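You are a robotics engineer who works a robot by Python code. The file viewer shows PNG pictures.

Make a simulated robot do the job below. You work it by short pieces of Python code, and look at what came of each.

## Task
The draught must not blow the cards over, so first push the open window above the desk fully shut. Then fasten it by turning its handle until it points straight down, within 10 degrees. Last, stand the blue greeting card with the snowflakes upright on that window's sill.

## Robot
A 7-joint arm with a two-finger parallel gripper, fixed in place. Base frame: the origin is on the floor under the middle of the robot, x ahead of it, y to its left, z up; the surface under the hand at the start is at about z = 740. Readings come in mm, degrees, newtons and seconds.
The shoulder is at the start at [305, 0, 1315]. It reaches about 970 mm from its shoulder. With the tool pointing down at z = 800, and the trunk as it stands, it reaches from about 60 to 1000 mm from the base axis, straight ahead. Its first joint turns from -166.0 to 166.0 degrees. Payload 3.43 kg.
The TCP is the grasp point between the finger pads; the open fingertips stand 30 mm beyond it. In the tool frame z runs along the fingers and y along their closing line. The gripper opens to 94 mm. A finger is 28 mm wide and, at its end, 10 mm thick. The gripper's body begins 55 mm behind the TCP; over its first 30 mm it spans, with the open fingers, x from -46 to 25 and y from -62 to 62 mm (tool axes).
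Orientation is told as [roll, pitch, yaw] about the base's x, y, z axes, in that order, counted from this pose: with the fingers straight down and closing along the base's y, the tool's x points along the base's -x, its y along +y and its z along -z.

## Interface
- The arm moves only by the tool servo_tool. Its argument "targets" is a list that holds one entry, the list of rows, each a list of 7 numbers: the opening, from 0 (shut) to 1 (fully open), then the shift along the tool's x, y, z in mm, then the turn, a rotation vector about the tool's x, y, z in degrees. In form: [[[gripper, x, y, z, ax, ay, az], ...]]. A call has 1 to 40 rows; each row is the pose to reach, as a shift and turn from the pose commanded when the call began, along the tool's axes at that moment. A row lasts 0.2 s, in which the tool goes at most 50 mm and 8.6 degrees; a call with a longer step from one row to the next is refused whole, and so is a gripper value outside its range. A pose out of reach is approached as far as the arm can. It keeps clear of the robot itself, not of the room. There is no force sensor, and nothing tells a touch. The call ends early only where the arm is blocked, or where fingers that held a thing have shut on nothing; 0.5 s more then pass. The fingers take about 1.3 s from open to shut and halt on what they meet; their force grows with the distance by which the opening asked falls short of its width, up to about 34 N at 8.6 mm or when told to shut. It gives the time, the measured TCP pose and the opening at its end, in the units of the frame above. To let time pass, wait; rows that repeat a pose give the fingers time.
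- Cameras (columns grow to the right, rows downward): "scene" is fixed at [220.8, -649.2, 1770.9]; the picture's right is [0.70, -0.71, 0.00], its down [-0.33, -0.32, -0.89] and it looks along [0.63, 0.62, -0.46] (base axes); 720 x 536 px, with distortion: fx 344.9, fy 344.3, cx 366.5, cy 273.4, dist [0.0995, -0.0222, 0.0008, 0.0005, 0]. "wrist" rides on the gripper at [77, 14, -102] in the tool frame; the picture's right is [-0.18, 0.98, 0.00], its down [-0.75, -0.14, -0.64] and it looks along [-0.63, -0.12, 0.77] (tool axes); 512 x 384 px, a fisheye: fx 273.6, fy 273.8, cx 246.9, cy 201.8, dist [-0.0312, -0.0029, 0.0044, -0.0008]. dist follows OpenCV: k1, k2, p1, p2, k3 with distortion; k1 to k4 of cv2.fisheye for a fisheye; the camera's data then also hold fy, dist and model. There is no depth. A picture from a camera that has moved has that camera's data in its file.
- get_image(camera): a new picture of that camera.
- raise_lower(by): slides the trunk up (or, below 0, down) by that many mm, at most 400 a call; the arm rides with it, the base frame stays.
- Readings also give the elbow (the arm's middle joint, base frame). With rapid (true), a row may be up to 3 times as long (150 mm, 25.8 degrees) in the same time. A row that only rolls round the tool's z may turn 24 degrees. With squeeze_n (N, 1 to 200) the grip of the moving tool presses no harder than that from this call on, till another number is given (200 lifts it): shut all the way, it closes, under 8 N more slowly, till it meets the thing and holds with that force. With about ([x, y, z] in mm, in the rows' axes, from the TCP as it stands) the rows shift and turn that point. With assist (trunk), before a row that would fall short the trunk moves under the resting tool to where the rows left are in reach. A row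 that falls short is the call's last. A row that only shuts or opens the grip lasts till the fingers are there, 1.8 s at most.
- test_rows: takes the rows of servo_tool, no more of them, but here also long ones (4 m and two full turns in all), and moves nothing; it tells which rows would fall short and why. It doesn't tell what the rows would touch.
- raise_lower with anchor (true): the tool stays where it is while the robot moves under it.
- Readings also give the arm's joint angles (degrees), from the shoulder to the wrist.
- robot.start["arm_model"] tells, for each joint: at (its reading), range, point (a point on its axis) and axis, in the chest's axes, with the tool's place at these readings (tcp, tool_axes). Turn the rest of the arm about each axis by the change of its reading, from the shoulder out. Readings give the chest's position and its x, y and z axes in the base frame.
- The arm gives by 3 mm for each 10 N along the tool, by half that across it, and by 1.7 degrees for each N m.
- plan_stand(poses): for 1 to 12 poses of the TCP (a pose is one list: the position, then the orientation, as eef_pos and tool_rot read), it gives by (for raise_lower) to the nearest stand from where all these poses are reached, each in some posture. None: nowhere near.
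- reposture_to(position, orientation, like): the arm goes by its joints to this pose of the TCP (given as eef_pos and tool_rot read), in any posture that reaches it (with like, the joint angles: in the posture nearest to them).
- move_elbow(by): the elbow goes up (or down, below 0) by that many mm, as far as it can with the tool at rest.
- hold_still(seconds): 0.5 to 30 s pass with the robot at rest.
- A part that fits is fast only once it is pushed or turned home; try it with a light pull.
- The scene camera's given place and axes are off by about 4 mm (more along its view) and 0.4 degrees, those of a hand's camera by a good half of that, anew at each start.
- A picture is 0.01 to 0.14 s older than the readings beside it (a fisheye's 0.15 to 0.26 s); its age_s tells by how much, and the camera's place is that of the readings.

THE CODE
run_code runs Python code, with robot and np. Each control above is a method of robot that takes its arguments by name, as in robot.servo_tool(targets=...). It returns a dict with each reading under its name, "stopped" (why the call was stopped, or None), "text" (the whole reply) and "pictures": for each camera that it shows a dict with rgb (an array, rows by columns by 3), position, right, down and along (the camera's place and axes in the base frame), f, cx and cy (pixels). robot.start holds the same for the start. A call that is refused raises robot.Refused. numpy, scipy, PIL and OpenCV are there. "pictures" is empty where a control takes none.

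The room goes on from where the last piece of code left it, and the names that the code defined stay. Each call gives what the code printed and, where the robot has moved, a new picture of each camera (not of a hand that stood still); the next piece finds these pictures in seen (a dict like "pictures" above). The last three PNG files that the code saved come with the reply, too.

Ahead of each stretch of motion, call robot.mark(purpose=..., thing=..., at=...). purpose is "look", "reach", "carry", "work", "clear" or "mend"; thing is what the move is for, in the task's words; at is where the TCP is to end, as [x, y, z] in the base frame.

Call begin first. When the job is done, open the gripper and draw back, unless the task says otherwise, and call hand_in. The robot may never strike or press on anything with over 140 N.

Request:
begin()

```text
The code runs in /workdir/runs/start0.
time_s: 0.0
eef_pos: [504.6, 242.2, 1495.2]
tool_rot: [0.0, 0.0, 0.0]
grip_width: 93.8
joint angles: [10.2, 117.3, -44.8, 111.0, -43.9, 115.1, -56.9]
elbow: [650.9, -33.9, 1524.7]
trunk travel left (down, up): [-430.0, 60.0]
chest position: [307.4, 0.7, 1314.6]
chest axes: [[1.0, -0.0002, -0.0015], [0.0002, 1.0, -0.0004], [0.0015, 0.0004, 1.0]]
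at 0 s; pictures: scene, wrist
```

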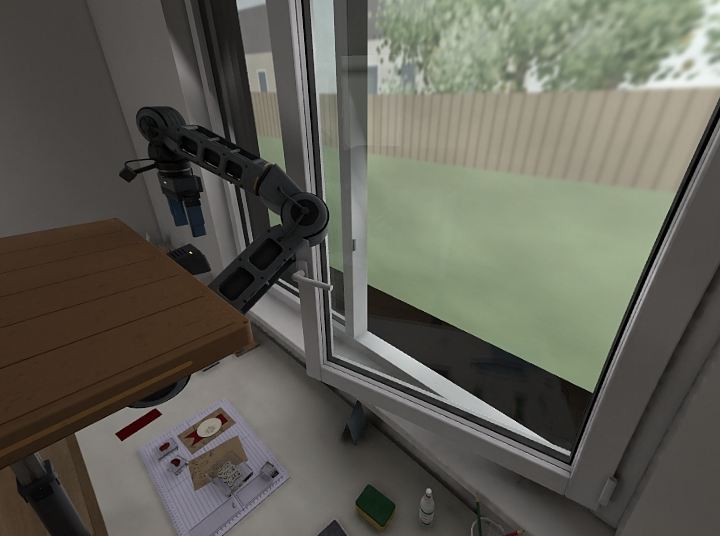

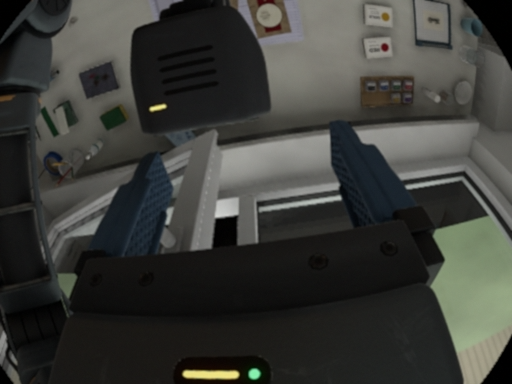

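```python
import numpy as np, cv2, json, os
from PIL import Image
s=robot.start
for k,v in s.items():
    if k!='pictures': print(k,':',v)
for c,p in s['pictures'].items():
    print(c,{k:(v if k!='rgb' else v.shape) for k,v in p.items()})
def save(rgb,name,scale=2,box=None,gamma=1.0):
    im=np.asarray(rgb)
    if box: im=im[box[1]:box[3],box[0]:box[2]]
    im=(255*(im/255.)**gamma).astype(np.uint8)
    im=cv2.resize(im,None,fx=scale,fy=scale,interpolation=cv2.INTER_CUBIC)
    Image.fromarray(im).save(name)
S0=s['pictures']['scene']; W0=s['pictures']['wrist']
save(S0['rgb'],'s0.png',2,gamma=0.7)
save(W0['rgb'],'w0.png',3,gamma=0.7)
```

```text
stopped : None
text : time_s: 0.0
eef_pos: [504.6, 242.2, 1495.2]
tool_rot: [0.0, 0.0, 0.0]
grip_width: 93.8
joint angles: [10.2, 117.3, -44.8, 111.0, -43.9, 115.1, -56.9]
elbow: [650.9, -33.9, 1524.7]
trunk travel left (down, up): [-430.0, 60.0]
chest position: [307.4, 0.7, 1314.6]
chest axes: [[1.0, -0.0002, -0.0015], [0.0002, 1.0, -0.0004], [0.0015, 0.0004, 1.0]]
time_s : 0.0
eef_pos : [504.6, 242.2, 1495.2]
tool_rot : [0.0, 0.0, 0.0]
grip_width : 93.8
joint angles : [10.2, 117.3, -44.8, 111.0, -43.9, 115.1, -56.9]
elbow : [650.9, -33.9, 1524.7]
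trunk travel left (down, up) : [-430.0, 60.0]
chest position : [307.4, 0.7, 1314.6]
chest axes : [[1.0, -0.0002, -0.0015], [0.0002, 1.0, -0.0004], [0.0015, 0.0004, 1.0]]
arm_model : {'at': [10.22, 117.27, -44.8, 110.95, -43.87, 115.13, -56.9], 'range': [[-164.0, 164.0], [-84.0, 124.0], [-147.0, 147.0], [2.0, 147.0], [-164.0, 164.0], [-115.0, 115.0], [-172.0, 172.0]], 'point': [[-2.1, -0.6, 101.3], [-1.9, -0.5, 1.3], [103.7, -19.6, 56.8], [342.5, -34.8, 211.0], [315.0, 56.5, 285.1], [194.7, 240.5, 388.3], [194.8, 240.7, 318.3]], 'axis': [[0.0015, 0.0004, -1.0], [-0.1775, -0.9841, -0.0006], [0.8741, -0.158, 0.4594], [-0.4445, -0.6413, 0.6254], [-0.4954, 0.7577, 0.4248], [-0.8377, -0.5462, -0.0028], [0.0022, 0.0016, -1.0]], 'slides': [False, False, False, False, False, False, False], 'tcp': [195.1, 240.9, 183.3], 'tool_axes': [[-1.0, -0.0001, -0.0022], [-0.0001, 1.0, 0.0016], [0.0022, 0.0016, -1.0]]}
scene {'position': array([ 220.8, -649.2, 1770.9]), 'right': array([ 0.7005, -0.7136,  0.    ]), 'down': array([-0.3287, -0.3226, -0.8876]), 'along': array([ 0.6334,  0.6218, -0.4606]), 'f': 344.9, 'cx': 366.5, 'cy': 273.4, 'fy': 344.3, 'dist': array([ 0.0995, -0.0222,  0.0008,  0.0005,  0.    ]), 'model': 'radial', 'age_s': 0.111, 'rgb': (536, 720, 3)}
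wrist {'position': array([ 428.8,  256.1, 1596.1]), 'right': array([ 1.828e-01,  9.832e-01, -2.000e-04]), 'down': array([ 0.755 , -0.1403,  0.6405]), 'along': array([ 0.6297, -0.1172, -0.768 ]), 'f': 273.6, 'cx': 246.9, 'cy': 201.8, 'fy': 273.8, 'dist': array([-0.0312, -0.0029,  0.0044, -0.0008]), 'model': 'fisheye', 'age_s': 0.252, 'rgb': (384, 512, 3)}
at 0 s; pictures: s0.png, w0.png
```

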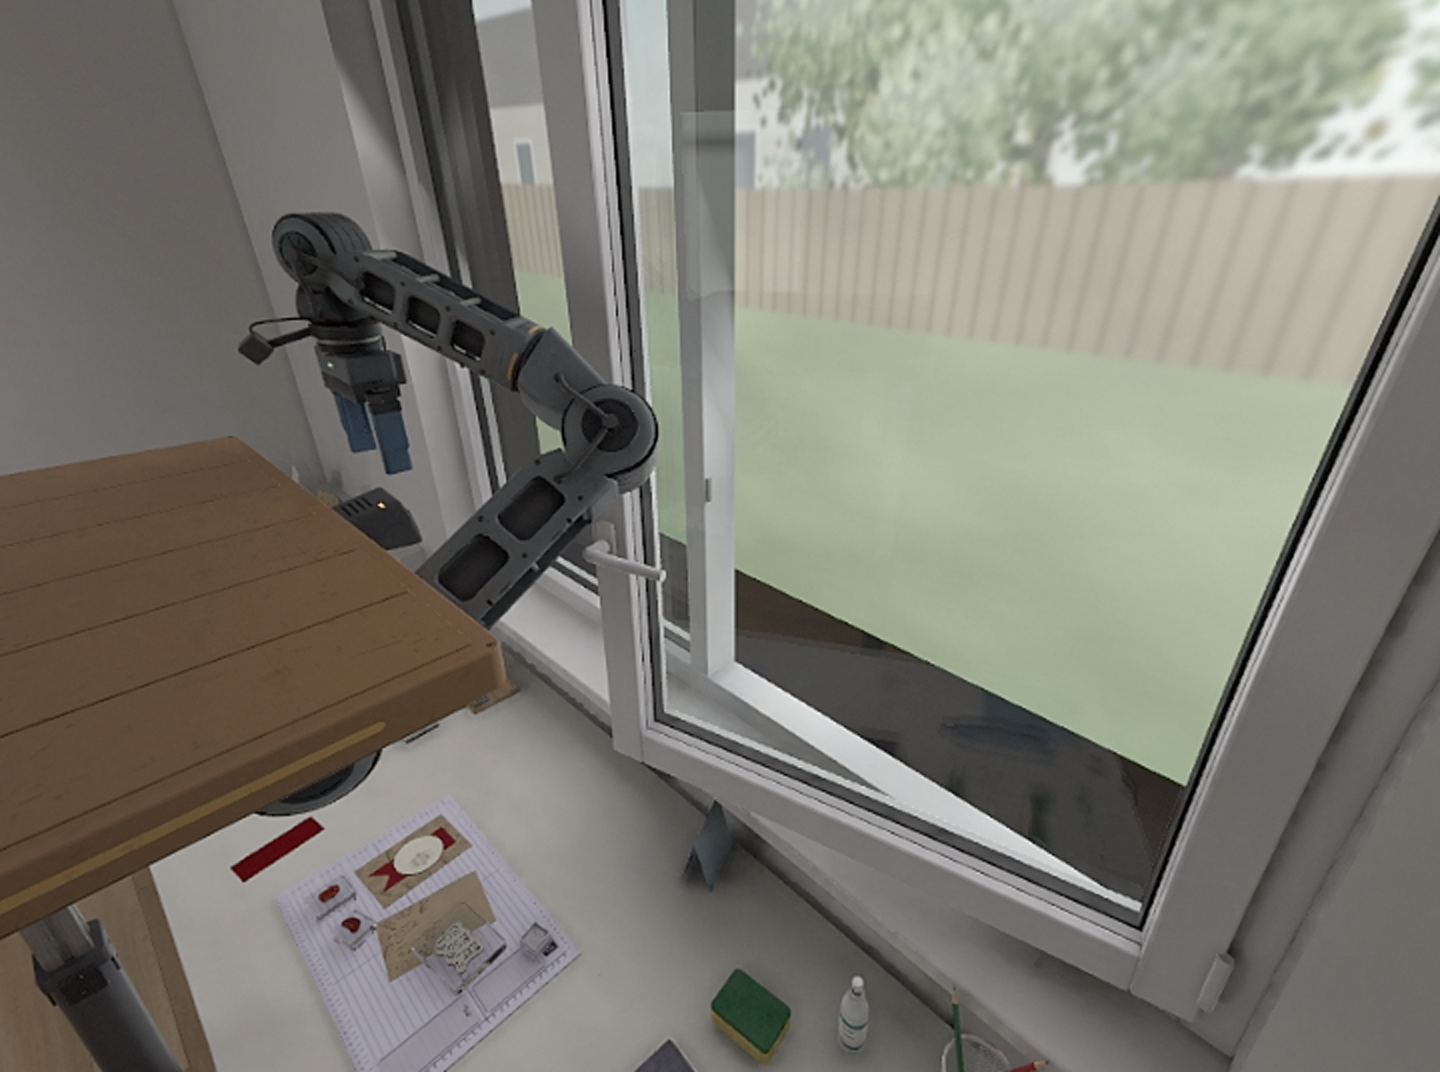

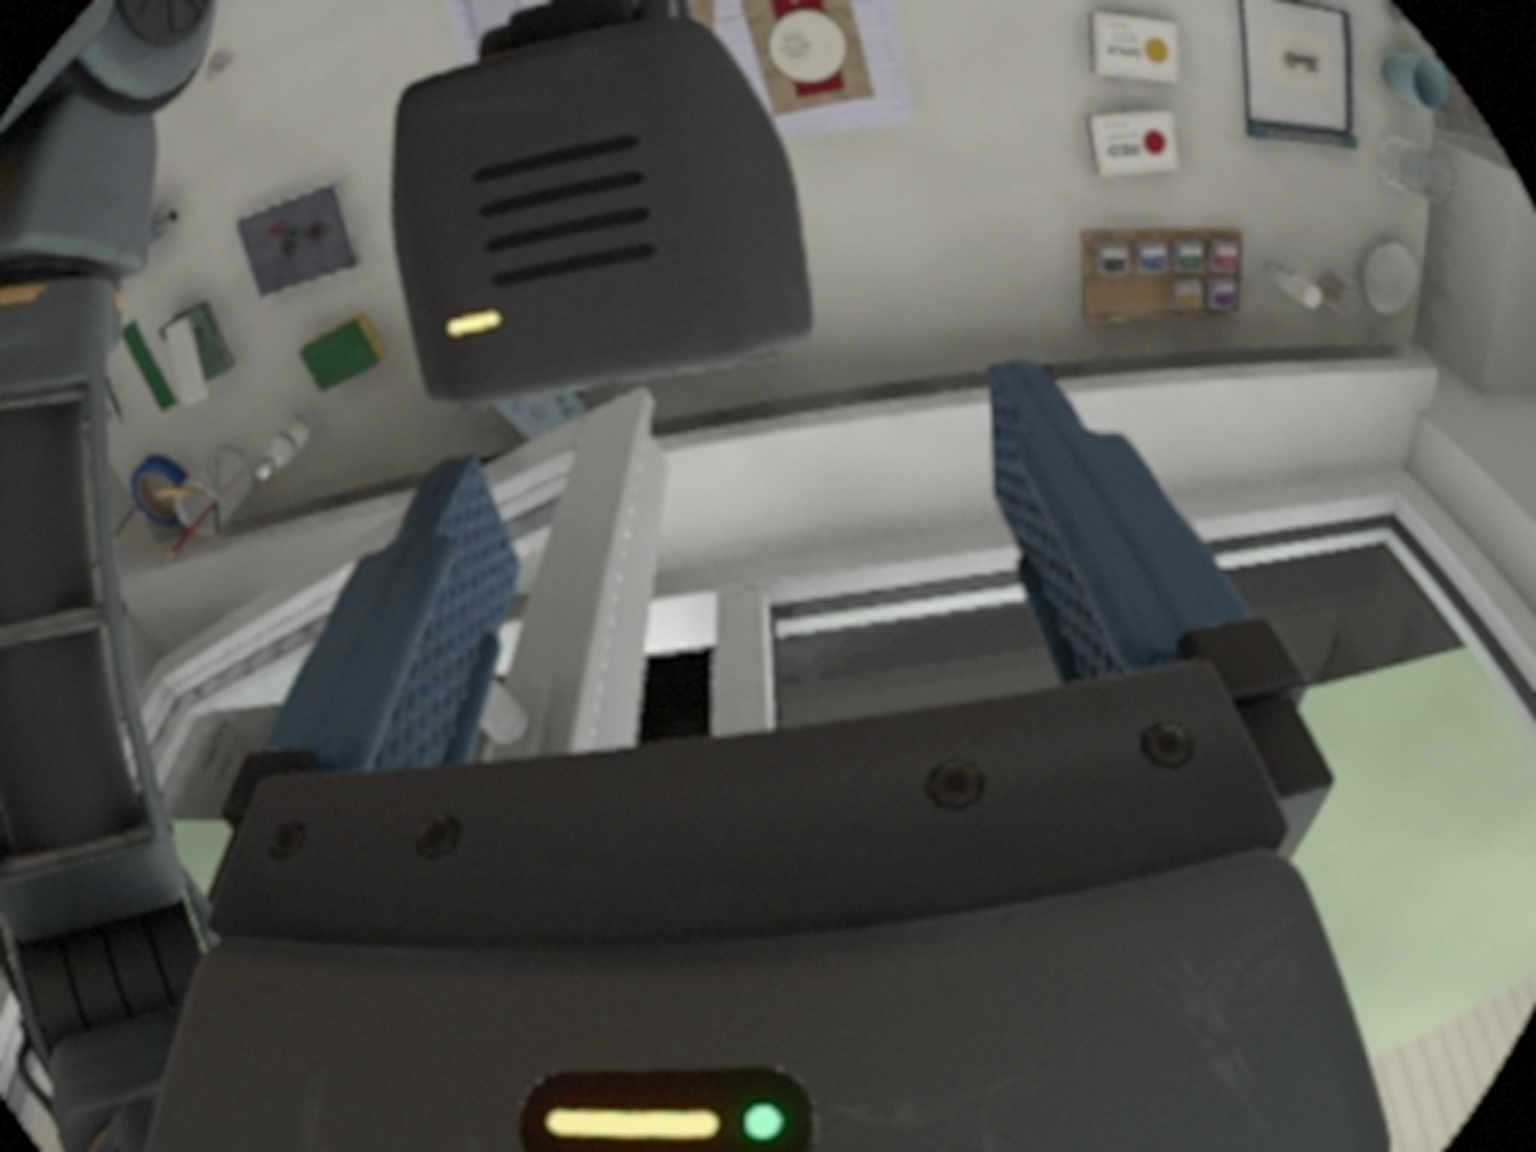

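```python
from scipy.spatial.transform import Rotation as Rot
def Kof(p): return np.array([[p['f'],0,p['cx']],[0,p['fy'],p['cy']],[0,0,1.]])
def Rof(p): return np.array([p['right'],p['down'],p['along']]).T
def ray(p,uv):
    uv=np.array(uv,float).reshape(1,1,2)
    if p['model']=='fisheye': n=cv2.fisheye.undistortPoints(uv,Kof(p),np.array(p['dist'],float))
    else: n=cv2.undistortPointsIter(uv,Kof(p),np.array(p['dist'],float),None,None,(cv2.TERM_CRITERIA_COUNT|cv2.TERM_CRITERIA_EPS,100,1e-9))
    d=Rof(p)@np.array([*n.ravel(),1.]); return np.array(p['position'],float),d/np.linalg.norm(d)
def proj(p,X):
    X=np.atleast_2d(np.array(X,float)); Xc=(X-p['position'])@Rof(p)
    if p['model']=='fisheye':
        r=np.hypot(Xc[:,0],Xc[:,1]); th=np.arctan2(r,Xc[:,2]); k=p['dist']
        td=th*(1+k[0]*th**2+k[1]*th**4+k[2]*th**6+k[3]*th**8)
        return np.c_[p['f']*td*Xc[:,0]/r+p['cx'],p['fy']*td*Xc[:,1]/r+p['cy']]
    u,_=cv2.projectPoints(Xc.reshape(-1,1,3),np.zeros(3),np.zeros(3),Kof(p),np.array(p['dist'],float))
    return u.reshape(-1,2)
def hit(p,uv,ax,val):
    o,d=ray(p,uv); return o+d*(val-o[ax])/d[ax]
def tri(*obs):
    A=np.zeros((3,3));b=np.zeros(3)
    for p,uv in obs:
        o,d=ray(p,uv);M=np.eye(3)-np.outer(d,d);A+=M;b+=M@o
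    X=np.linalg.solve(A,b)
    return X.round(1),[np.round(proj(p,X)[0]-uv,1) for p,uv in obs]
def crop(p,name,box,scale=8,gamma=0.7,step=10,pts=None,gain=1.0):
    im=np.asarray(p['rgb'])[box[1]:box[3],box[0]:box[2]]
    im=(255*np.clip(gain*im/255.,0,1)**gamma).astype(np.uint8)
    im=cv2.resize(im,None,fx=scale,fy=scale,interpolation=cv2.INTER_CUBIC).copy()
    f=lambda u,v:(int(round((u-box[0]+.5)*scale)),int(round((v-box[1]+.5)*scale)))
    for u in range(-(-box[0]//step)*step,box[2],step):
        x=f(u,0)[0]; cv2.line(im,(x,0),(x,8),(255,255,0),1); cv2.putText(im,str(u),(x-12,20),0,0.4,(255,255,0),1)
    for v in range(-(-box[1]//step)*step,box[3],step):
        y=f(0,v)[1]; cv2.line(im,(0,y),(8,y),(255,255,0),1); cv2.putText(im,str(v),(10,y+4),0,0.4,(255,255,0),1)
    if pts is not None:
        for u,v in pts: cv2.circle(im,f(u,v),2,(255,0,0),-1)
    Image.fromarray(im).save(name)
np.set_printoptions(suppress=True,precision=2,linewidth=150)
crop(S0,'a.png',(270,230,390,400),7)
crop(S0,'b.png',(320,380,400,460),12,gain=1.8)
crop(W0,'c.png',(130,110,280,260),7)
```

```text
at 0 s; pictures: a.png, b.png, c.png
```

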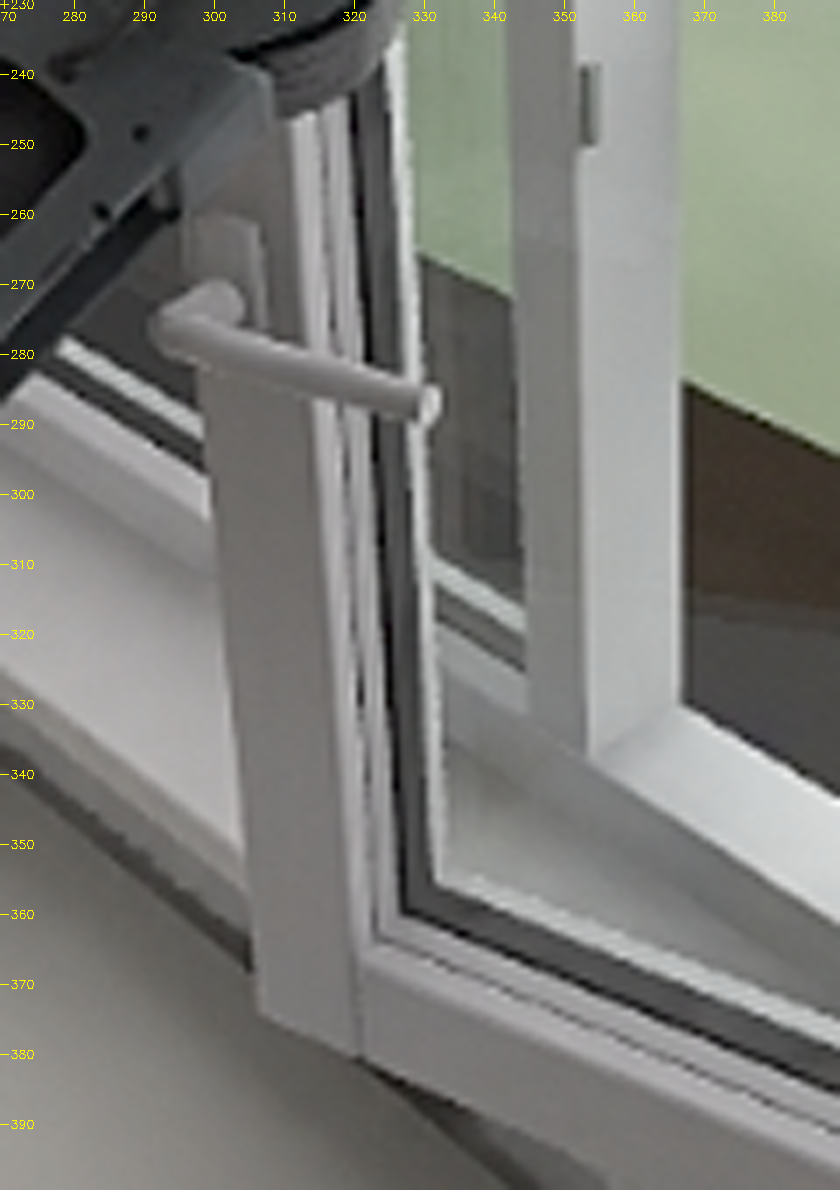

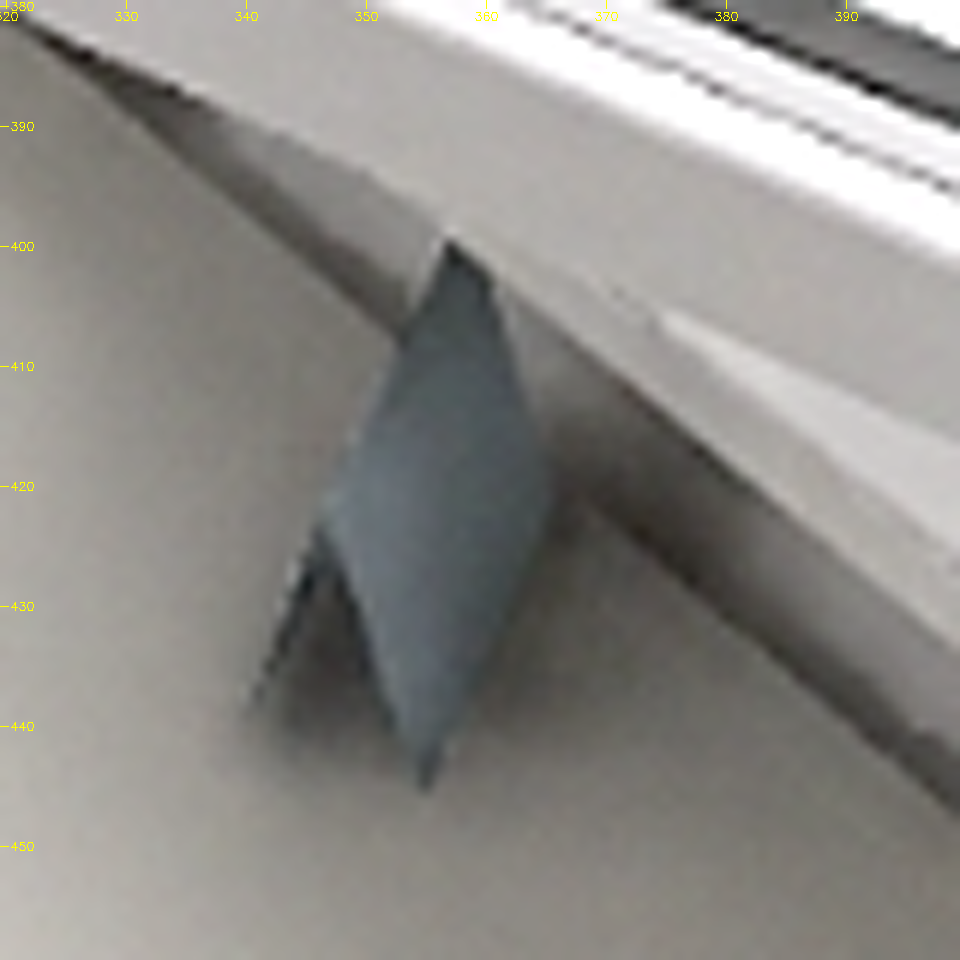

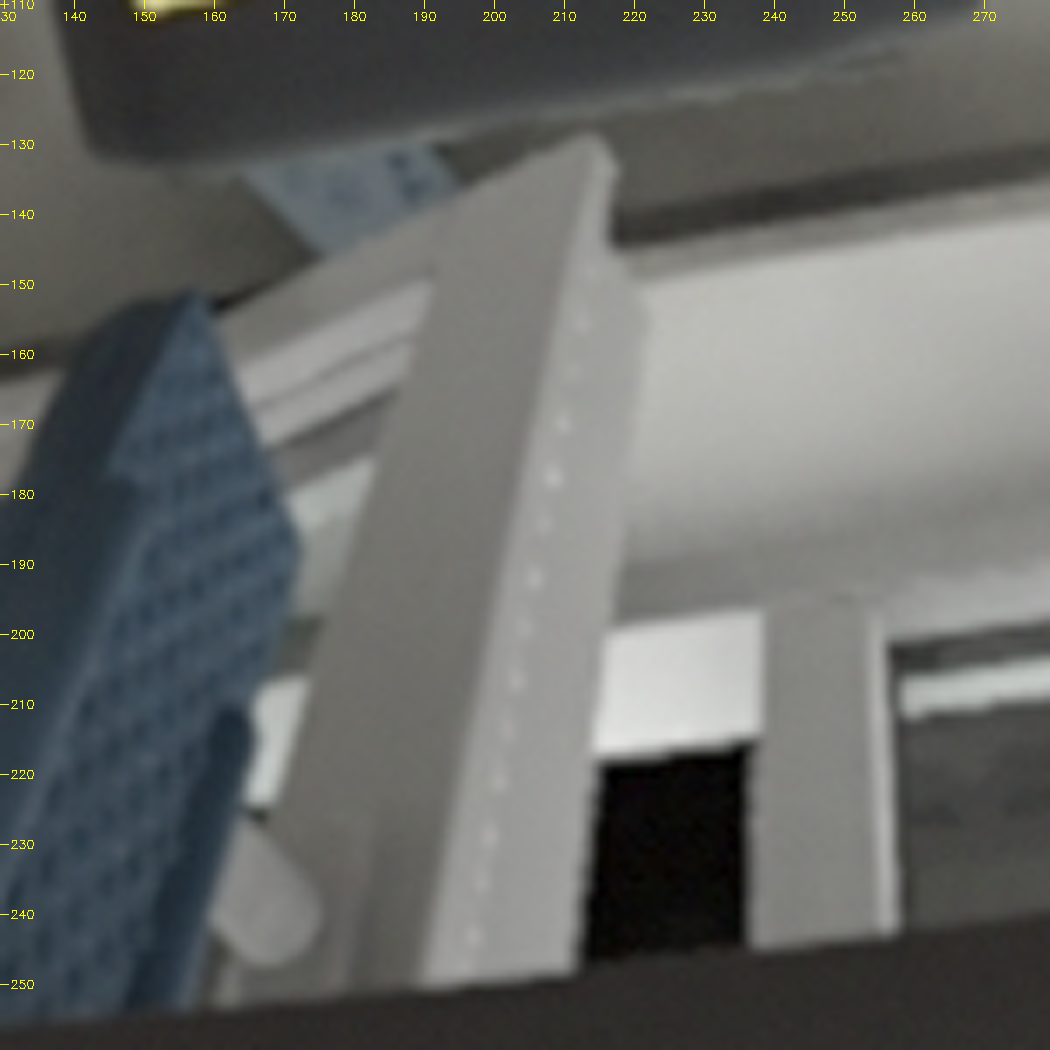

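```python
print('sash corner',tri((S0,(306.5,374.5)),(W0,(213.5,128.5))))
print('mullion in',tri((S0,(353.5,338)),(W0,(238.5,196.5))))
print('mullion out',tri((S0,(366.7,330)),(W0,(237.5,215))))
print('neck root',tri((S0,(301.3,272.7)),(W0,(168,241))))
print('circle',tri((S0,(418/2-.25,855/2-.25)),(W0,(807/3-.33,46/3-.33))))
print('sponge',tri((S0,(750/2-.25,1012/2-.25)),(W0,(338/3-.33,354/3-.33))))
crop(S0,'a.png',(520,400,660,536),7,gain=1.3)
crop(S0,'b.png',(230,270,400,420),6,gain=1.3)
crop(W0,'c.png',(330,90,512,230),6)
```

```text
sash corner (array([709.6, 113.3, 929.5]), [array([-0.1,  0.1]), array([0. , 0.1])])
mullion in (array([945.6, 133.6, 936.6]), [array([-0.2,  0.3]), array([0. , 0.4])])
mullion out (array([1004.2,  118.5,  952.8]), [array([ 0. , -0.1]), array([-0. , -0.1])])
neck root (array([ 705.3,   82.3, 1326.8]), [array([-0.2,  0.3]), array([0.1, 0.6])])
circle (array([441.2, 318. , 748.6]), [array([-0.,  0.]), array([0., 0.])])
sponge (array([ 646. , -264.4,  763.6]), [array([ 0.4, -0.5]), array([-0. , -0.4])])
at 0 s; pictures: a.png, b.png, c.png
```

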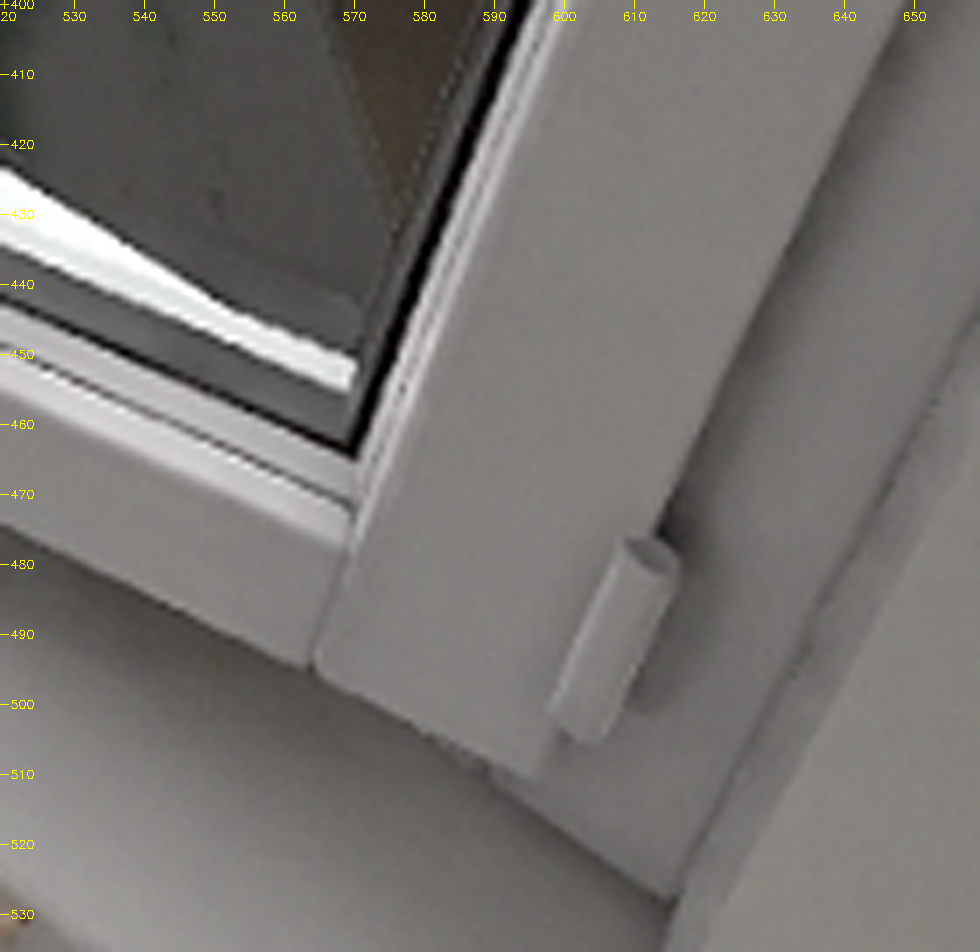

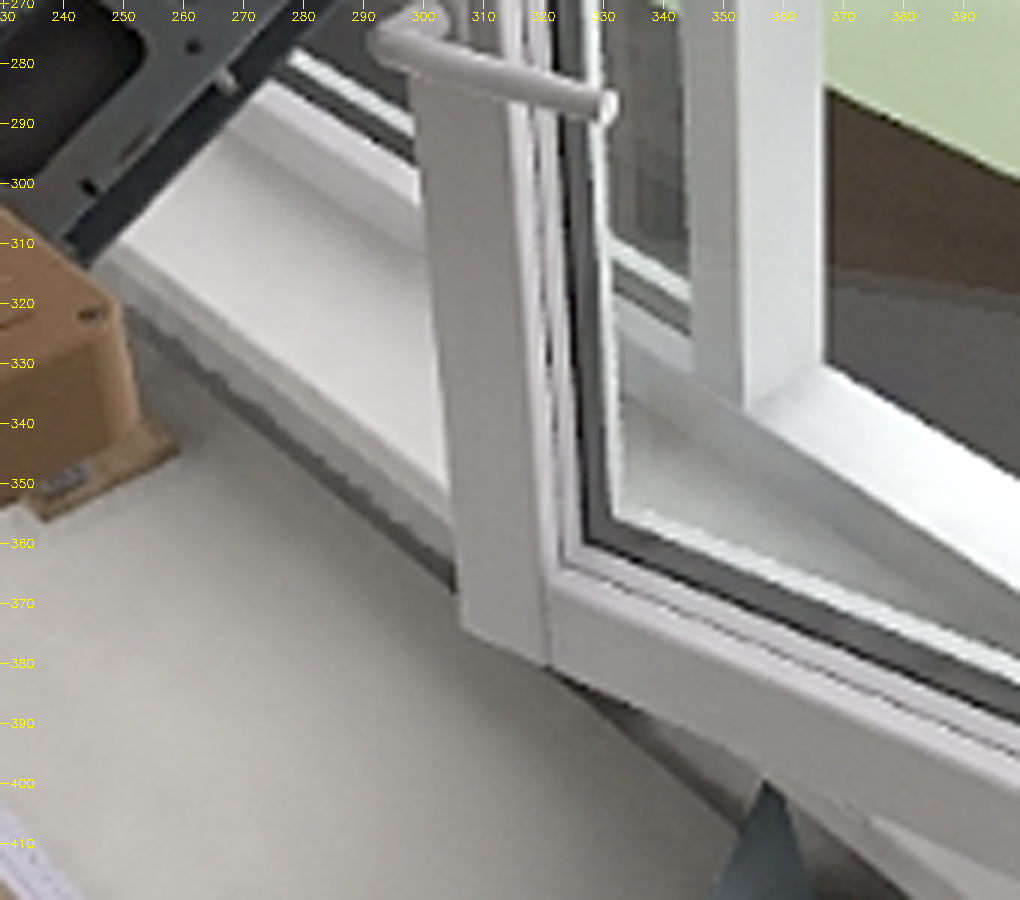

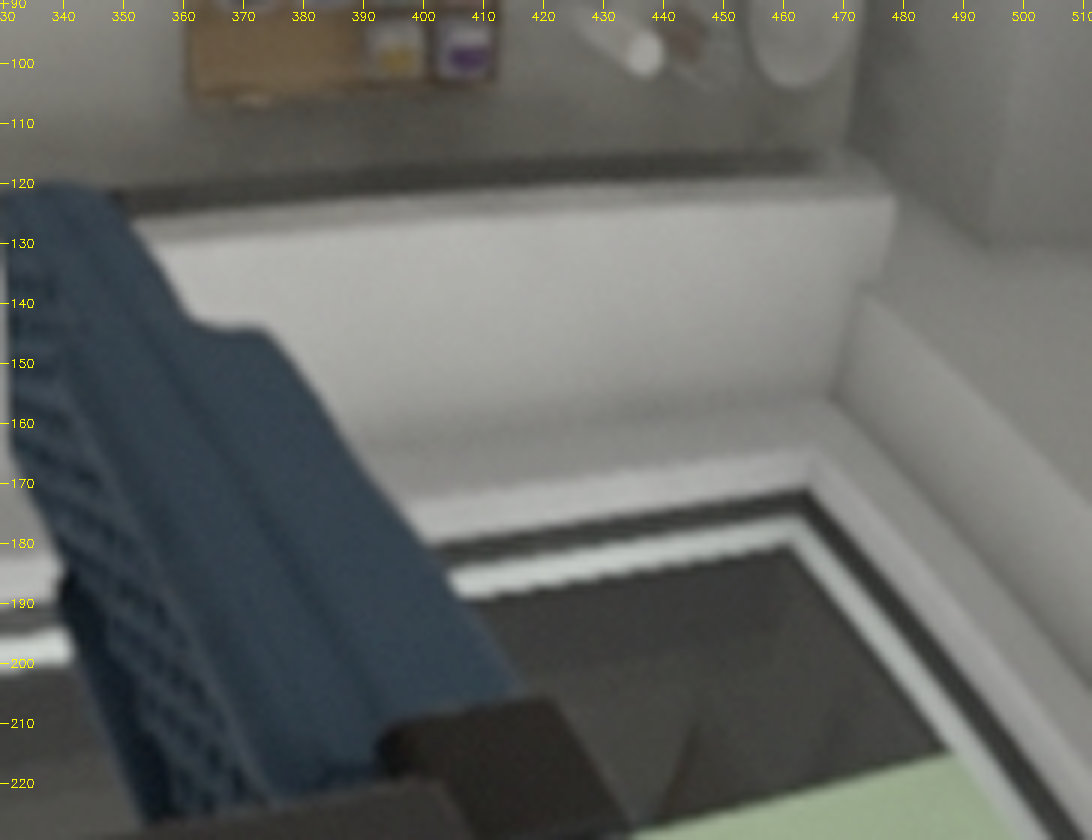

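```python
for z in (922,929.5):
    print('z',z)
    for n,uv in dict(free=(306.5,374.5),j1=(321,380.5),j2=(564,495),hingec=(596,511.5)).items(): print(n,hit(S0,uv,2,z))
print('frame inner bottom edge')
for uv in [(353.5,338),(399,368),(445,397)]: print(hit(S0,uv,2,940))
print('frame outer bottom edge')
for uv in [(366.7,330),(399,349.5),(520,423)]: print(hit(S0,uv,2,940))
print('sill front top edge')
for z in (860,880,900):
    print(z,[hit(S0,uv,2,z) for uv in [(249.5,309.5),(303.5,350.5),(375,406.5),(399,425)]],[hit(W0,uv,2,z) for uv in [(222,149.5),(279,140.5),(355,130),(478,122)]])
print('sill back edge')
for z in (860,880,900):
    print(z,[hit(S0,uv,2,z) for uv in [(268,292),(299,311),(590,510),(615,528)]],[hit(W0,uv,2,z) for uv in [(219,189),(468,156)]])
print('handle')
for uv in [(301.3,272.7),(293.5,277),(331,287)]: print(hit(S0,uv,2,1326))
print('card')
for uv in [(340,439),(355,445.5),(365.5,421)]: print(hit(S0,uv,2,742))
for z in (820,840,860):print([hit(S0,uv,2,z) for uv in [(346.3,422),(357,399.3)]])
print('hinge pin',[hit(S0,uv,0,935) for uv in [(612,478.5),(601.5,503)]])
print('plank corner',[hit(S0,(249,320),2,z) for z in (1450,1500,1550)],[hit(S0,(116,218),2,z) for z in (1450,1500,1550)])
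print('led',tri((S0,(190.5,252.5)),(W0,(157.5,107.7))))
crop(S0,'a.png',(100,200,270,340),6,gain=1.5)
```

```text
z 922
free [714.2  120.18 922.  ]
j1 [731.    63.33 922.  ]
j2 [ 910.4  -615.65  922.  ]
hingec [ 923.69 -675.06  922.  ]
z 929.5
free [709.84 113.38 929.5 ]
j1 [726.49  57.04 929.5 ]
j2 [ 904.31 -615.95  929.5 ]
hingec [ 917.48 -674.84  929.5 ]
frame inner bottom edge
[944.51 131.1  940.  ]
[941.63 -96.35 940.  ]
[ 944.8  -274.96  940.  ]
frame outer bottom edge
[1015.86  130.23  940.  ]
[1015.23  -35.6   940.  ]
[1015.25 -470.34  940.  ]
sill front top edge
860 [array([821.68, 715.43, 860.  ]), array([821.16, 291.89, 860.  ]), array([819.76, -99.87, 860.  ]), array([ 821.13, -199.51,  860.  ])] [array([813.33, 106.86, 860.  ]), array([813.86, 282.72, 860.  ]), array([809.77, 524.57, 860.  ]), array([ 806.14, 1073.94,  860.  ])]
880 [array([808.48, 685.47, 880.  ]), array([807.98, 271.22, 880.  ]), array([ 806.61, -111.94,  880.  ]), array([ 807.95, -209.38,  880.  ])] [array([802.89, 110.91, 880.  ]), array([803.39, 282.  , 880.  ]), array([799.42, 517.27, 880.  ]), array([ 795.88, 1051.72,  880.  ])]
900 [array([795.29, 655.51, 900.  ]), array([794.79, 250.56, 900.  ]), array([ 793.46, -124.  ,  900.  ]), array([ 794.77, -219.26,  900.  ])] [array([792.44, 114.97, 900.  ]), array([792.93, 281.28, 900.  ]), array([789.07, 509.98, 900.  ]), array([ 785.63, 1029.5 ,  900.  ])]
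sill back edge
860 [array([968.88, 797.07, 860.  ]), array([975.07, 537.61, 860.  ]), array([ 968.45, -666.41,  860.  ]), array([ 966.69, -715.65,  860.  ])] [array([959.63,  61.17, 860.  ]), array([ 959.31, 1059.44,  860.  ])]
880 [array([952.46, 765.32, 880.  ]), array([958.51, 511.56, 880.  ]), array([ 952.04, -666.03,  880.  ]), array([ 950.31, -714.19,  880.  ])] [array([945.21,  66.47, 880.  ]), array([ 944.9 , 1037.61,  880.  ])]
900 [array([936.03, 733.56, 900.  ]), array([941.95, 485.5 , 900.  ]), array([ 935.62, -665.66,  900.  ]), array([ 933.94, -712.73,  900.  ])] [array([930.79,  71.77, 900.  ]), array([ 930.48, 1015.79,  900.  ])]
handle
[ 707.69   84.83 1326.  ]
[ 677.55   78.91 1326.  ]
[ 713.1   -36.58 1326.  ]
card
[720.   -35.49 742.  ]
[738.7  -88.01 742.  ]
[828.62 -47.4  742.  ]
[array([736.43, -51.22, 820.  ]), array([824.47, -10.05, 820.  ])]
[array([725.59, -63.8 , 840.  ]), array([811.77, -23.49, 840.  ])]
[array([714.74, -76.38, 860.  ]), array([799.08, -36.94, 860.  ])]
hinge pin [array([ 935.  , -676.87, 1026.32]), array([ 935.  , -677.87,  942.77])]
plank corner [array([ 416.81, -195.49, 1450.  ]), array([ 386.27, -266.18, 1500.  ]), array([ 355.73, -336.87, 1550.  ])] [array([ 415.9 ,  509.94, 1450.  ]), array([ 385.5 ,  329.34, 1500.  ]), array([ 355.1 ,  148.73, 1550.  ])]
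led (array([ 475.4,  187.2, 1428.8]), [array([0., 0.]), array([ 0., -0.])])
at 0 s; pictures: a.png
```

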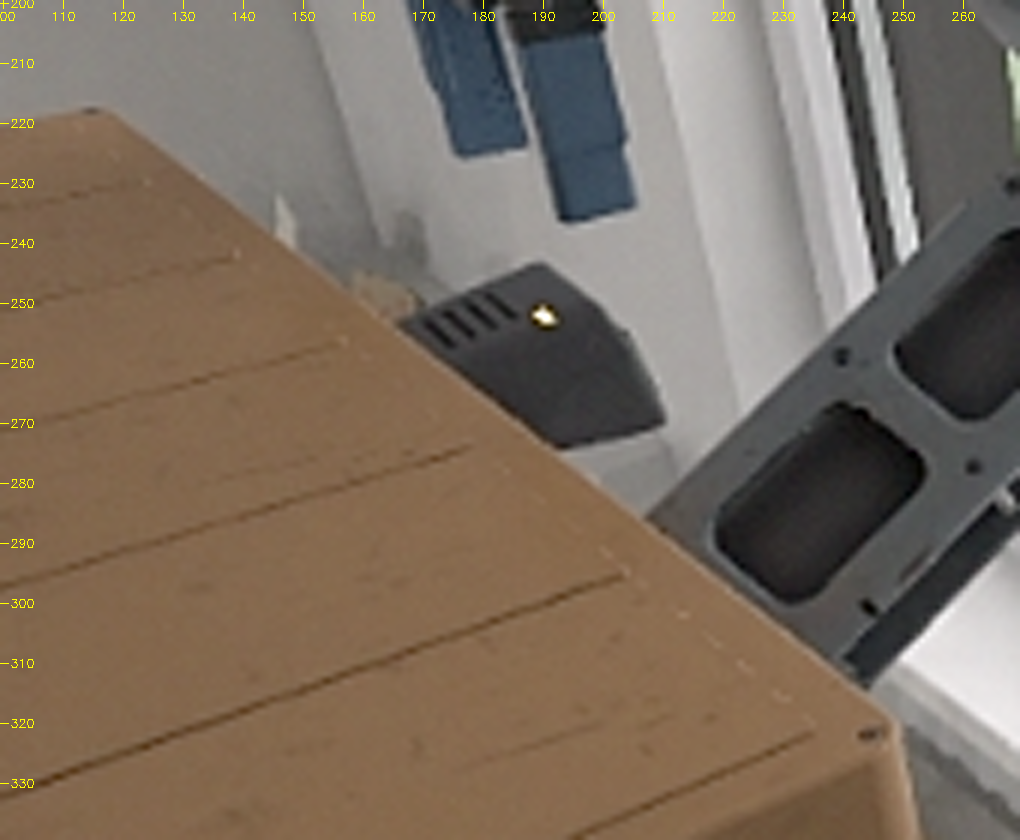

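```python
from scipy.optimize import least_squares
AM=s['arm_model']; q0=np.array(AM['at']); QR=np.array(AM['range'])
PT=np.array(AM['point']); AX=np.array(AM['axis']); AX/=np.linalg.norm(AX,axis=1)[:,None]
CH0=np.array(s['chest position']); CHA=np.array(s['chest axes']).T
RB=np.diag([-1.,1,-1])
def R_of(rpy): return Rot.from_euler('xyz',rpy,degrees=True).as_matrix()@RB
def rpy_of(R): return Rot.from_matrix(R@RB.T).as_euler('xyz',degrees=True)
def rv(ax,a): return Rot.from_rotvec(np.array(ax,float)/np.linalg.norm(ax)*np.radians(a)).as_matrix()
def fk(q,dz=0):
    R=np.eye(3);t=np.zeros(3);P=[];A=[]
    for i in range(7):
        P.append(R@PT[i]+t);A.append(R@AX[i])
        Ri=rv(AX[i],q[i]-q0[i]); t=t+R@(PT[i]-Ri@PT[i]); R=R@Ri
    c=CH0+[0,0,dz]
    return c+CHA@(R@AM['tcp']+t),CHA@R@np.array(AM['tool_axes']).T,c+np.array(P)@CHA.T,np.array(A)@CHA.T
p,R,P,A=fk(q0);print(p,rpy_of(R));print(P)
print(fk(np.zeros(7))[2],fk(np.zeros(7))[3],fk(np.zeros(7))[1])
def ik(p,R,qs,dz=0,w=0.01):
    def f(q):
        a,B,_,_=fk(q,dz); return np.r_[a-p,300*Rot.from_matrix(B@R.T).as_rotvec(),w*(q-qs)]
    r=least_squares(f,np.clip(qs,QR[:,0]+.01,QR[:,1]-.01),bounds=(QR[:,0],QR[:,1]),max_nfev=60)
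    return r.x,np.linalg.norm(r.fun[:6])
HG=np.array([935.,-677,0]);A0=14.76
def sash(al,no,z,a): 
    return HG+rv([0,0,1],a)@np.array([no,al,z])
Rfw=np.array([[0,0,-1],[0,1,0],[1,0,0.]]).T  # tool z=+x, camera below
Rg=rv([1,0,0],-90)@Rfw
print(Rg)
poses=[]
for a in (A0,7,0): poses.append((sash(794-65,-52-12,1326,a),rv([0,0,1],a)@Rg))
poses.insert(0,(sash(794-65,-52-60,1326,A0),rv([0,0,1],A0)@Rg))
for t in (45,90): poses.append((sash(794,-64,1326,0)+rv([1,0,0],t)@[0,-65,0],rv([1,0,0],t)@Rg))
print(robot.plan_stand(poses=[[*map(float,p),*map(float,rpy_of(R))] for p,R in poses])['text'])
for p,R in poses: print(p,rpy_of(R),robot.plan_stand(poses=[[*map(float,p),*map(float,rpy_of(R))]])['text'])
print(robot.test_rows(targets=[[[1,-50,0,0,0,0,0]]]))
```

```text
[ 502.82  241.63 1497.51] [ 0.07 -0.04 -0.01]
[[ 305.45    0.14 1415.9 ]
 [ 305.5     0.2  1315.9 ]
 [ 411.18  -18.9  1371.25]
 [ 650.21  -34.08 1525.1 ]
 [ 622.84   57.25 1599.2 ]
 [ 502.73  241.32 1702.51]
 [ 502.73  241.49 1632.51]]
[[ 305.45    0.14 1415.9 ]
 [ 305.49    0.21 1315.9 ]
 [ 305.48    0.18 1195.09]
 [ 344.57    0.12  913.12]
 [ 305.54    0.12  798.84]
 [ 305.5     0.13  555.98]
 [ 305.39    0.12  485.98]] [[ 0. -0. -1.]
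 [-0. -1.  0.]
 [-0. -0. -1.]
 [-0. -1.  0.]
 [-0.  0. -1.]
 [-0. -1.  0.]
 [-0. -0. -1.]] [[-1.  0. -0.]
 [ 0.  1. -0.]
 [ 0. -0. -1.]]
[[ 0.  0.  1.]
 [-1.  0.  0.]
 [-0. -1.  0.]]
solution.py:74: UserWarning: Gimbal lock detected. Setting third angle to zero since it is not possible to uniquely determine all angles.
by: -300.0
[ 640.97   -0.59 1326.  ] [-90.    -0.   104.76] by: -300.0
[ 687.38   11.64 1326.  ] [-90.    -0.   104.76] by: -300.0
[ 782.63   38.77 1326.  ] [-90.   0.  97.] by: -100.0
[ 871.   52. 1326.] [-90.  -0.  90.] by: 0.0
[ 871.     71.04 1280.04] [-90. -45.  90.] by: 0.0
[ 871.  117. 1261.] [  0. -90.   0.] by: 0.0
{'stopped': None, 'text': 'every row is in reach', 'every row is in reach': '', 'pictures': {}}
at 0 s; pictures: scene, wrist
```

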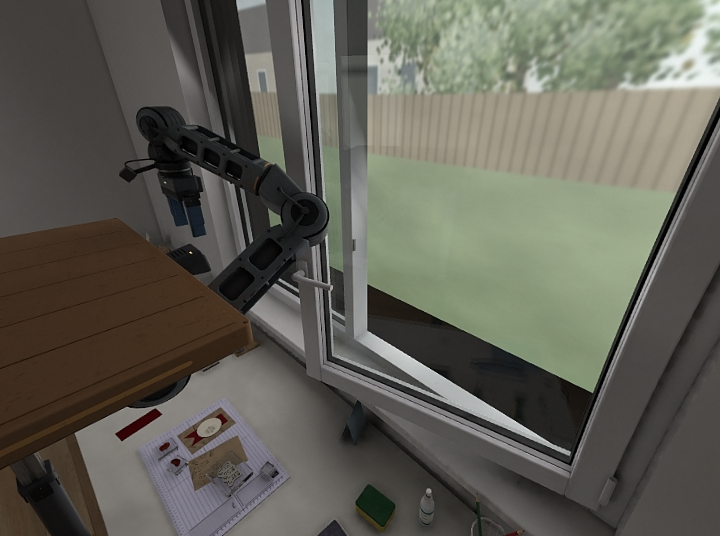

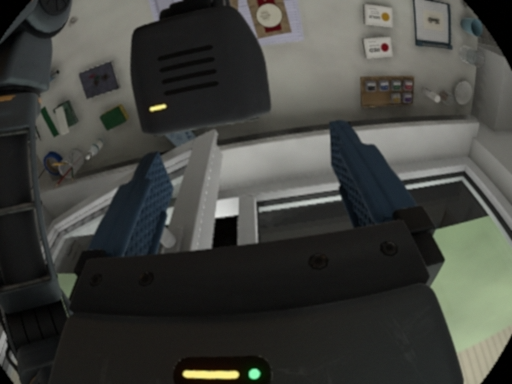

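```python
import warnings; warnings.filterwarnings('ignore')
from scipy.spatial.transform import Slerp
from scipy.special import comb
CMD=dict(p=np.array(s['eef_pos']),R=R_of(s['tool_rot']),g=1.0); LAST=s
def rows_of(path,base=None):
    b=base or CMD
    return [[float(g),*map(float,b['R'].T@(p-b['p'])),*map(float,Rot.from_matrix(b['R'].T@R).as_rotvec(degrees=True))] for p,R,g in path]
def steps(path,base=None):
    b=base or CMD; pp=[(b['p'],b['R'],0)]+list(path)
    return (len(path),max(np.linalg.norm(a[0]-c[0]) for a,c in zip(pp,pp[1:])),max(np.degrees(Rot.from_matrix(a[1].T@c[1]).magnitude()) for a,c in zip(pp,pp[1:])))
def ease(n,r=0.25):
    t=(np.arange(n)+.5)/n; v=np.minimum(1,np.minimum(t,1-t)/r); v=np.sin(v*np.pi/2); return np.cumsum(v)/v.sum()
def bez(C,t):
    C=np.array(C,float);n=len(C)-1; return sum(comb(n,i)*t**i*(1-t)**(n-i)*C[i] for i in range(n+1))
def slerp(Ra,Rb,t): return Ra@Rot.from_rotvec(Rot.from_matrix(Ra.T@Rb).as_rotvec()*t).as_matrix()
def go(path,**kw):
    global LAST
    r=robot.servo_tool(targets=[rows_of(path)],**kw); LAST=r
    CMD.update(p=np.array(path[-1][0],float),R=path[-1][1],g=path[-1][2])
    print(r['text']); print('stopped',r['stopped'],'| err',np.array(r['eef_pos'])-CMD['p'],Rot.from_matrix(R_of(r['tool_rot'])@CMD['R'].T).as_rotvec(degrees=True))
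    return r
def sim(path,q,a=0,every=2,dz=0):
    for i,(p,R,g) in enumerate(path):
        q,e=ik(p,R,np.array(q,float),dz); P=fk(q,dz)[2]
        if i%every==0 or i==len(path)-1: print(i,p.round(),q.round(),'e',round(e,1),'elbow',P[3].round(),'gap',round(-16-(rv([0,0,1],-a)@(P[3]-HG))[0]))
    return q
PITCH=30
def Rpush(a): return rv([0,0,1],a)@rv([0,1,0],PITCH)@Rfw
ZP=1490; AL=794
TIP=30*np.cos(np.radians(PITCH))+10*np.sin(np.radians(PITCH))
pre=sash(AL,-16-TIP-25,ZP,A0); print(pre)
C=[CMD['p'],CMD['p']+[25,-70,15],pre+[-55,-5,10],pre]
path1=[(bez(C,t),slerp(CMD['R'],Rpush(A0),t),max(0,1-1.5*t)) for t in ease(12)]
print(steps(path1)); q=sim(path1,q0,A0,1)
path2=[(sash(AL,-16-TIP,ZP,A0*(1-t)),Rpush(A0*(1-t)),0) for t in np.linspace(0,1,6)]
q=sim(path2,q)
ph=sash(794-65,-52-60,1326,0)
path3=[(bez([path2[-1][0],path2[-1][0]+[-80,0,0],ph+[-20,0,0],ph],t),slerp(Rpush(0),Rg,t),.5) for t in np.linspace(0.1,1,8)]
q=sim(path3,q)
path4=[(p,R,.2) for p,R in poses[3:]]
q=sim(path4,q,every=1)
print(robot.test_rows(targets=[rows_of(path1+path2+path3+path4)])['text'])
```

```text
[ 663.11   72.46 1490.  ]
(12, np.float64(28.29414732730849), np.float64(6.247582341218972))
0 [ 507.  237. 1496.] [ 12. 118. -45. 112. -45. 115. -58.] e 0.0 elbow [ 647.  -43. 1528.] gap 101
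1 [ 513.  221. 1499.] [ 16. 119. -43. 114. -46. 115. -62.] e 0.0 elbow [ 638.  -66. 1537.] gap 116
2 [ 525.  198. 1501.] [ 21. 120. -40. 117. -49. 115. -67.] e 0.0 elbow [ 625.  -98. 1544.] gap 136
3 [ 539.  174. 1503.] [ 27. 120. -38. 120. -53. 115. -73.] e 0.0 elbow [ 613. -131. 1544.] gap 157
4 [ 555.  151. 1503.] [ 32. 119. -35. 123. -58. 115. -78.] e 0.0 elbow [ 603. -162. 1538.] gap 174
5 [ 573.  129. 1502.] [ 37. 116. -32. 126. -63. 115. -84.] e 0.0 elbow [ 596. -190. 1524.] gap 188
6 [ 591.  110. 1500.] [ 40. 113. -31. 129. -69. 115. -89.] e 0.0 elbow [ 592. -213. 1506.] gap 197
7 [ 610.   93. 1498.] [ 42. 110. -29. 132. -76. 115. -94.] e 0.0 elbow [ 592. -232. 1483.] gap 202
8 [ 629.   81. 1496.] [  44.  106.  -29.  135.  -83.  114. -100.] e 0.0 elbow [ 592. -248. 1459.] gap 207
9 [ 646.   74. 1493.] [  45.  102.  -29.  138.  -91.  111. -104.] e 0.0 elbow [ 591. -260. 1436.] gap 210
10 [ 659.   72. 1491.] [  46.  100.  -30.  140.  -97.  109. -107.] e 0.0 elbow [ 592. -267. 1420.] gap 212
11 [ 663.   72. 1490.] [  46.   99.  -31.  140.  -99.  109. -108.] e 0.0 elbow [ 592. -268. 1414.] gap 212
0 [ 687.   79. 1490.] [  45.   99.  -34.  138. -102.  107. -111.] e 0.0 elbow [ 598. -264. 1408.] gap 321
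2 [ 766.  100. 1490.] [  41.  100.  -45.  128. -114.  104. -112.] e 0.0 elbow [ 618. -237. 1413.] gap 301
4 [ 847.  114. 1490.] [  37.  101.  -53.  116. -122.  100. -114.] e 0.0 elbow [ 637. -208. 1419.] gap 282
5 [ 888.  117. 1490.] [  34.  102.  -57.  109. -126.   98. -115.] e 0.0 elbow [ 646. -192. 1421.] gap 273
0 [ 866.  115. 1485.] [  36.  104.  -58.  115. -126.  100. -119.] e 0.0 elbow [ 636. -202. 1434.] gap 283
2 [ 829.   98. 1442.] [  43.  107.  -66.  129. -133.   99. -128.] e 0.0 elbow [ 607. -234. 1449.] gap 312
4 [ 814.   74. 1380.] [  49.  110.  -80.  140. -147.   95. -137.] e 0.0 elbow [ 580. -261. 1458.] gap 339
6 [ 817.   55. 1333.] [  50.  124. -102.  144. -164.   87. -136.] e 1.7 elbow [ 552. -235. 1535.] gap 367
7 [ 823.   52. 1326.] [  50.  124. -101.  143. -164.   86. -147.] e 25.4 elbow [ 553. -234. 1535.] gap 366
0 [ 871.   52. 1326.] [  47.  124. -104.  135. -164.   80. -148.] e 29.0 elbow [ 563. -224. 1533.] gap 356
1 [ 871.   71. 1280.] [  37.  124. -114.  134. -164.   86.  -96.] e 39.1 elbow [ 600. -179. 1528.] gap 319
2 [ 871.  117. 1261.] [  25.  124. -123.  131. -164.   91.  -45.] e 27.9 elbow [ 632. -118. 1524.] gap 287
would fall short: row 2, 3, 4, 5, 6, 7, 8, 9, 10, 11, 12, 13, 14, 15, 16, 17, 18, 19, 20, 21, 22, 23, 24, 25, 26, 27, 28, 29 (row 2: the arm would meet the robot's body; short by 13.0 mm and 3.0 degrees; another posture of the arm reaches the last pose; with assist the robot looks for a place from which the rows are in reach)
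at 0 s; pictures: scene, wrist
```

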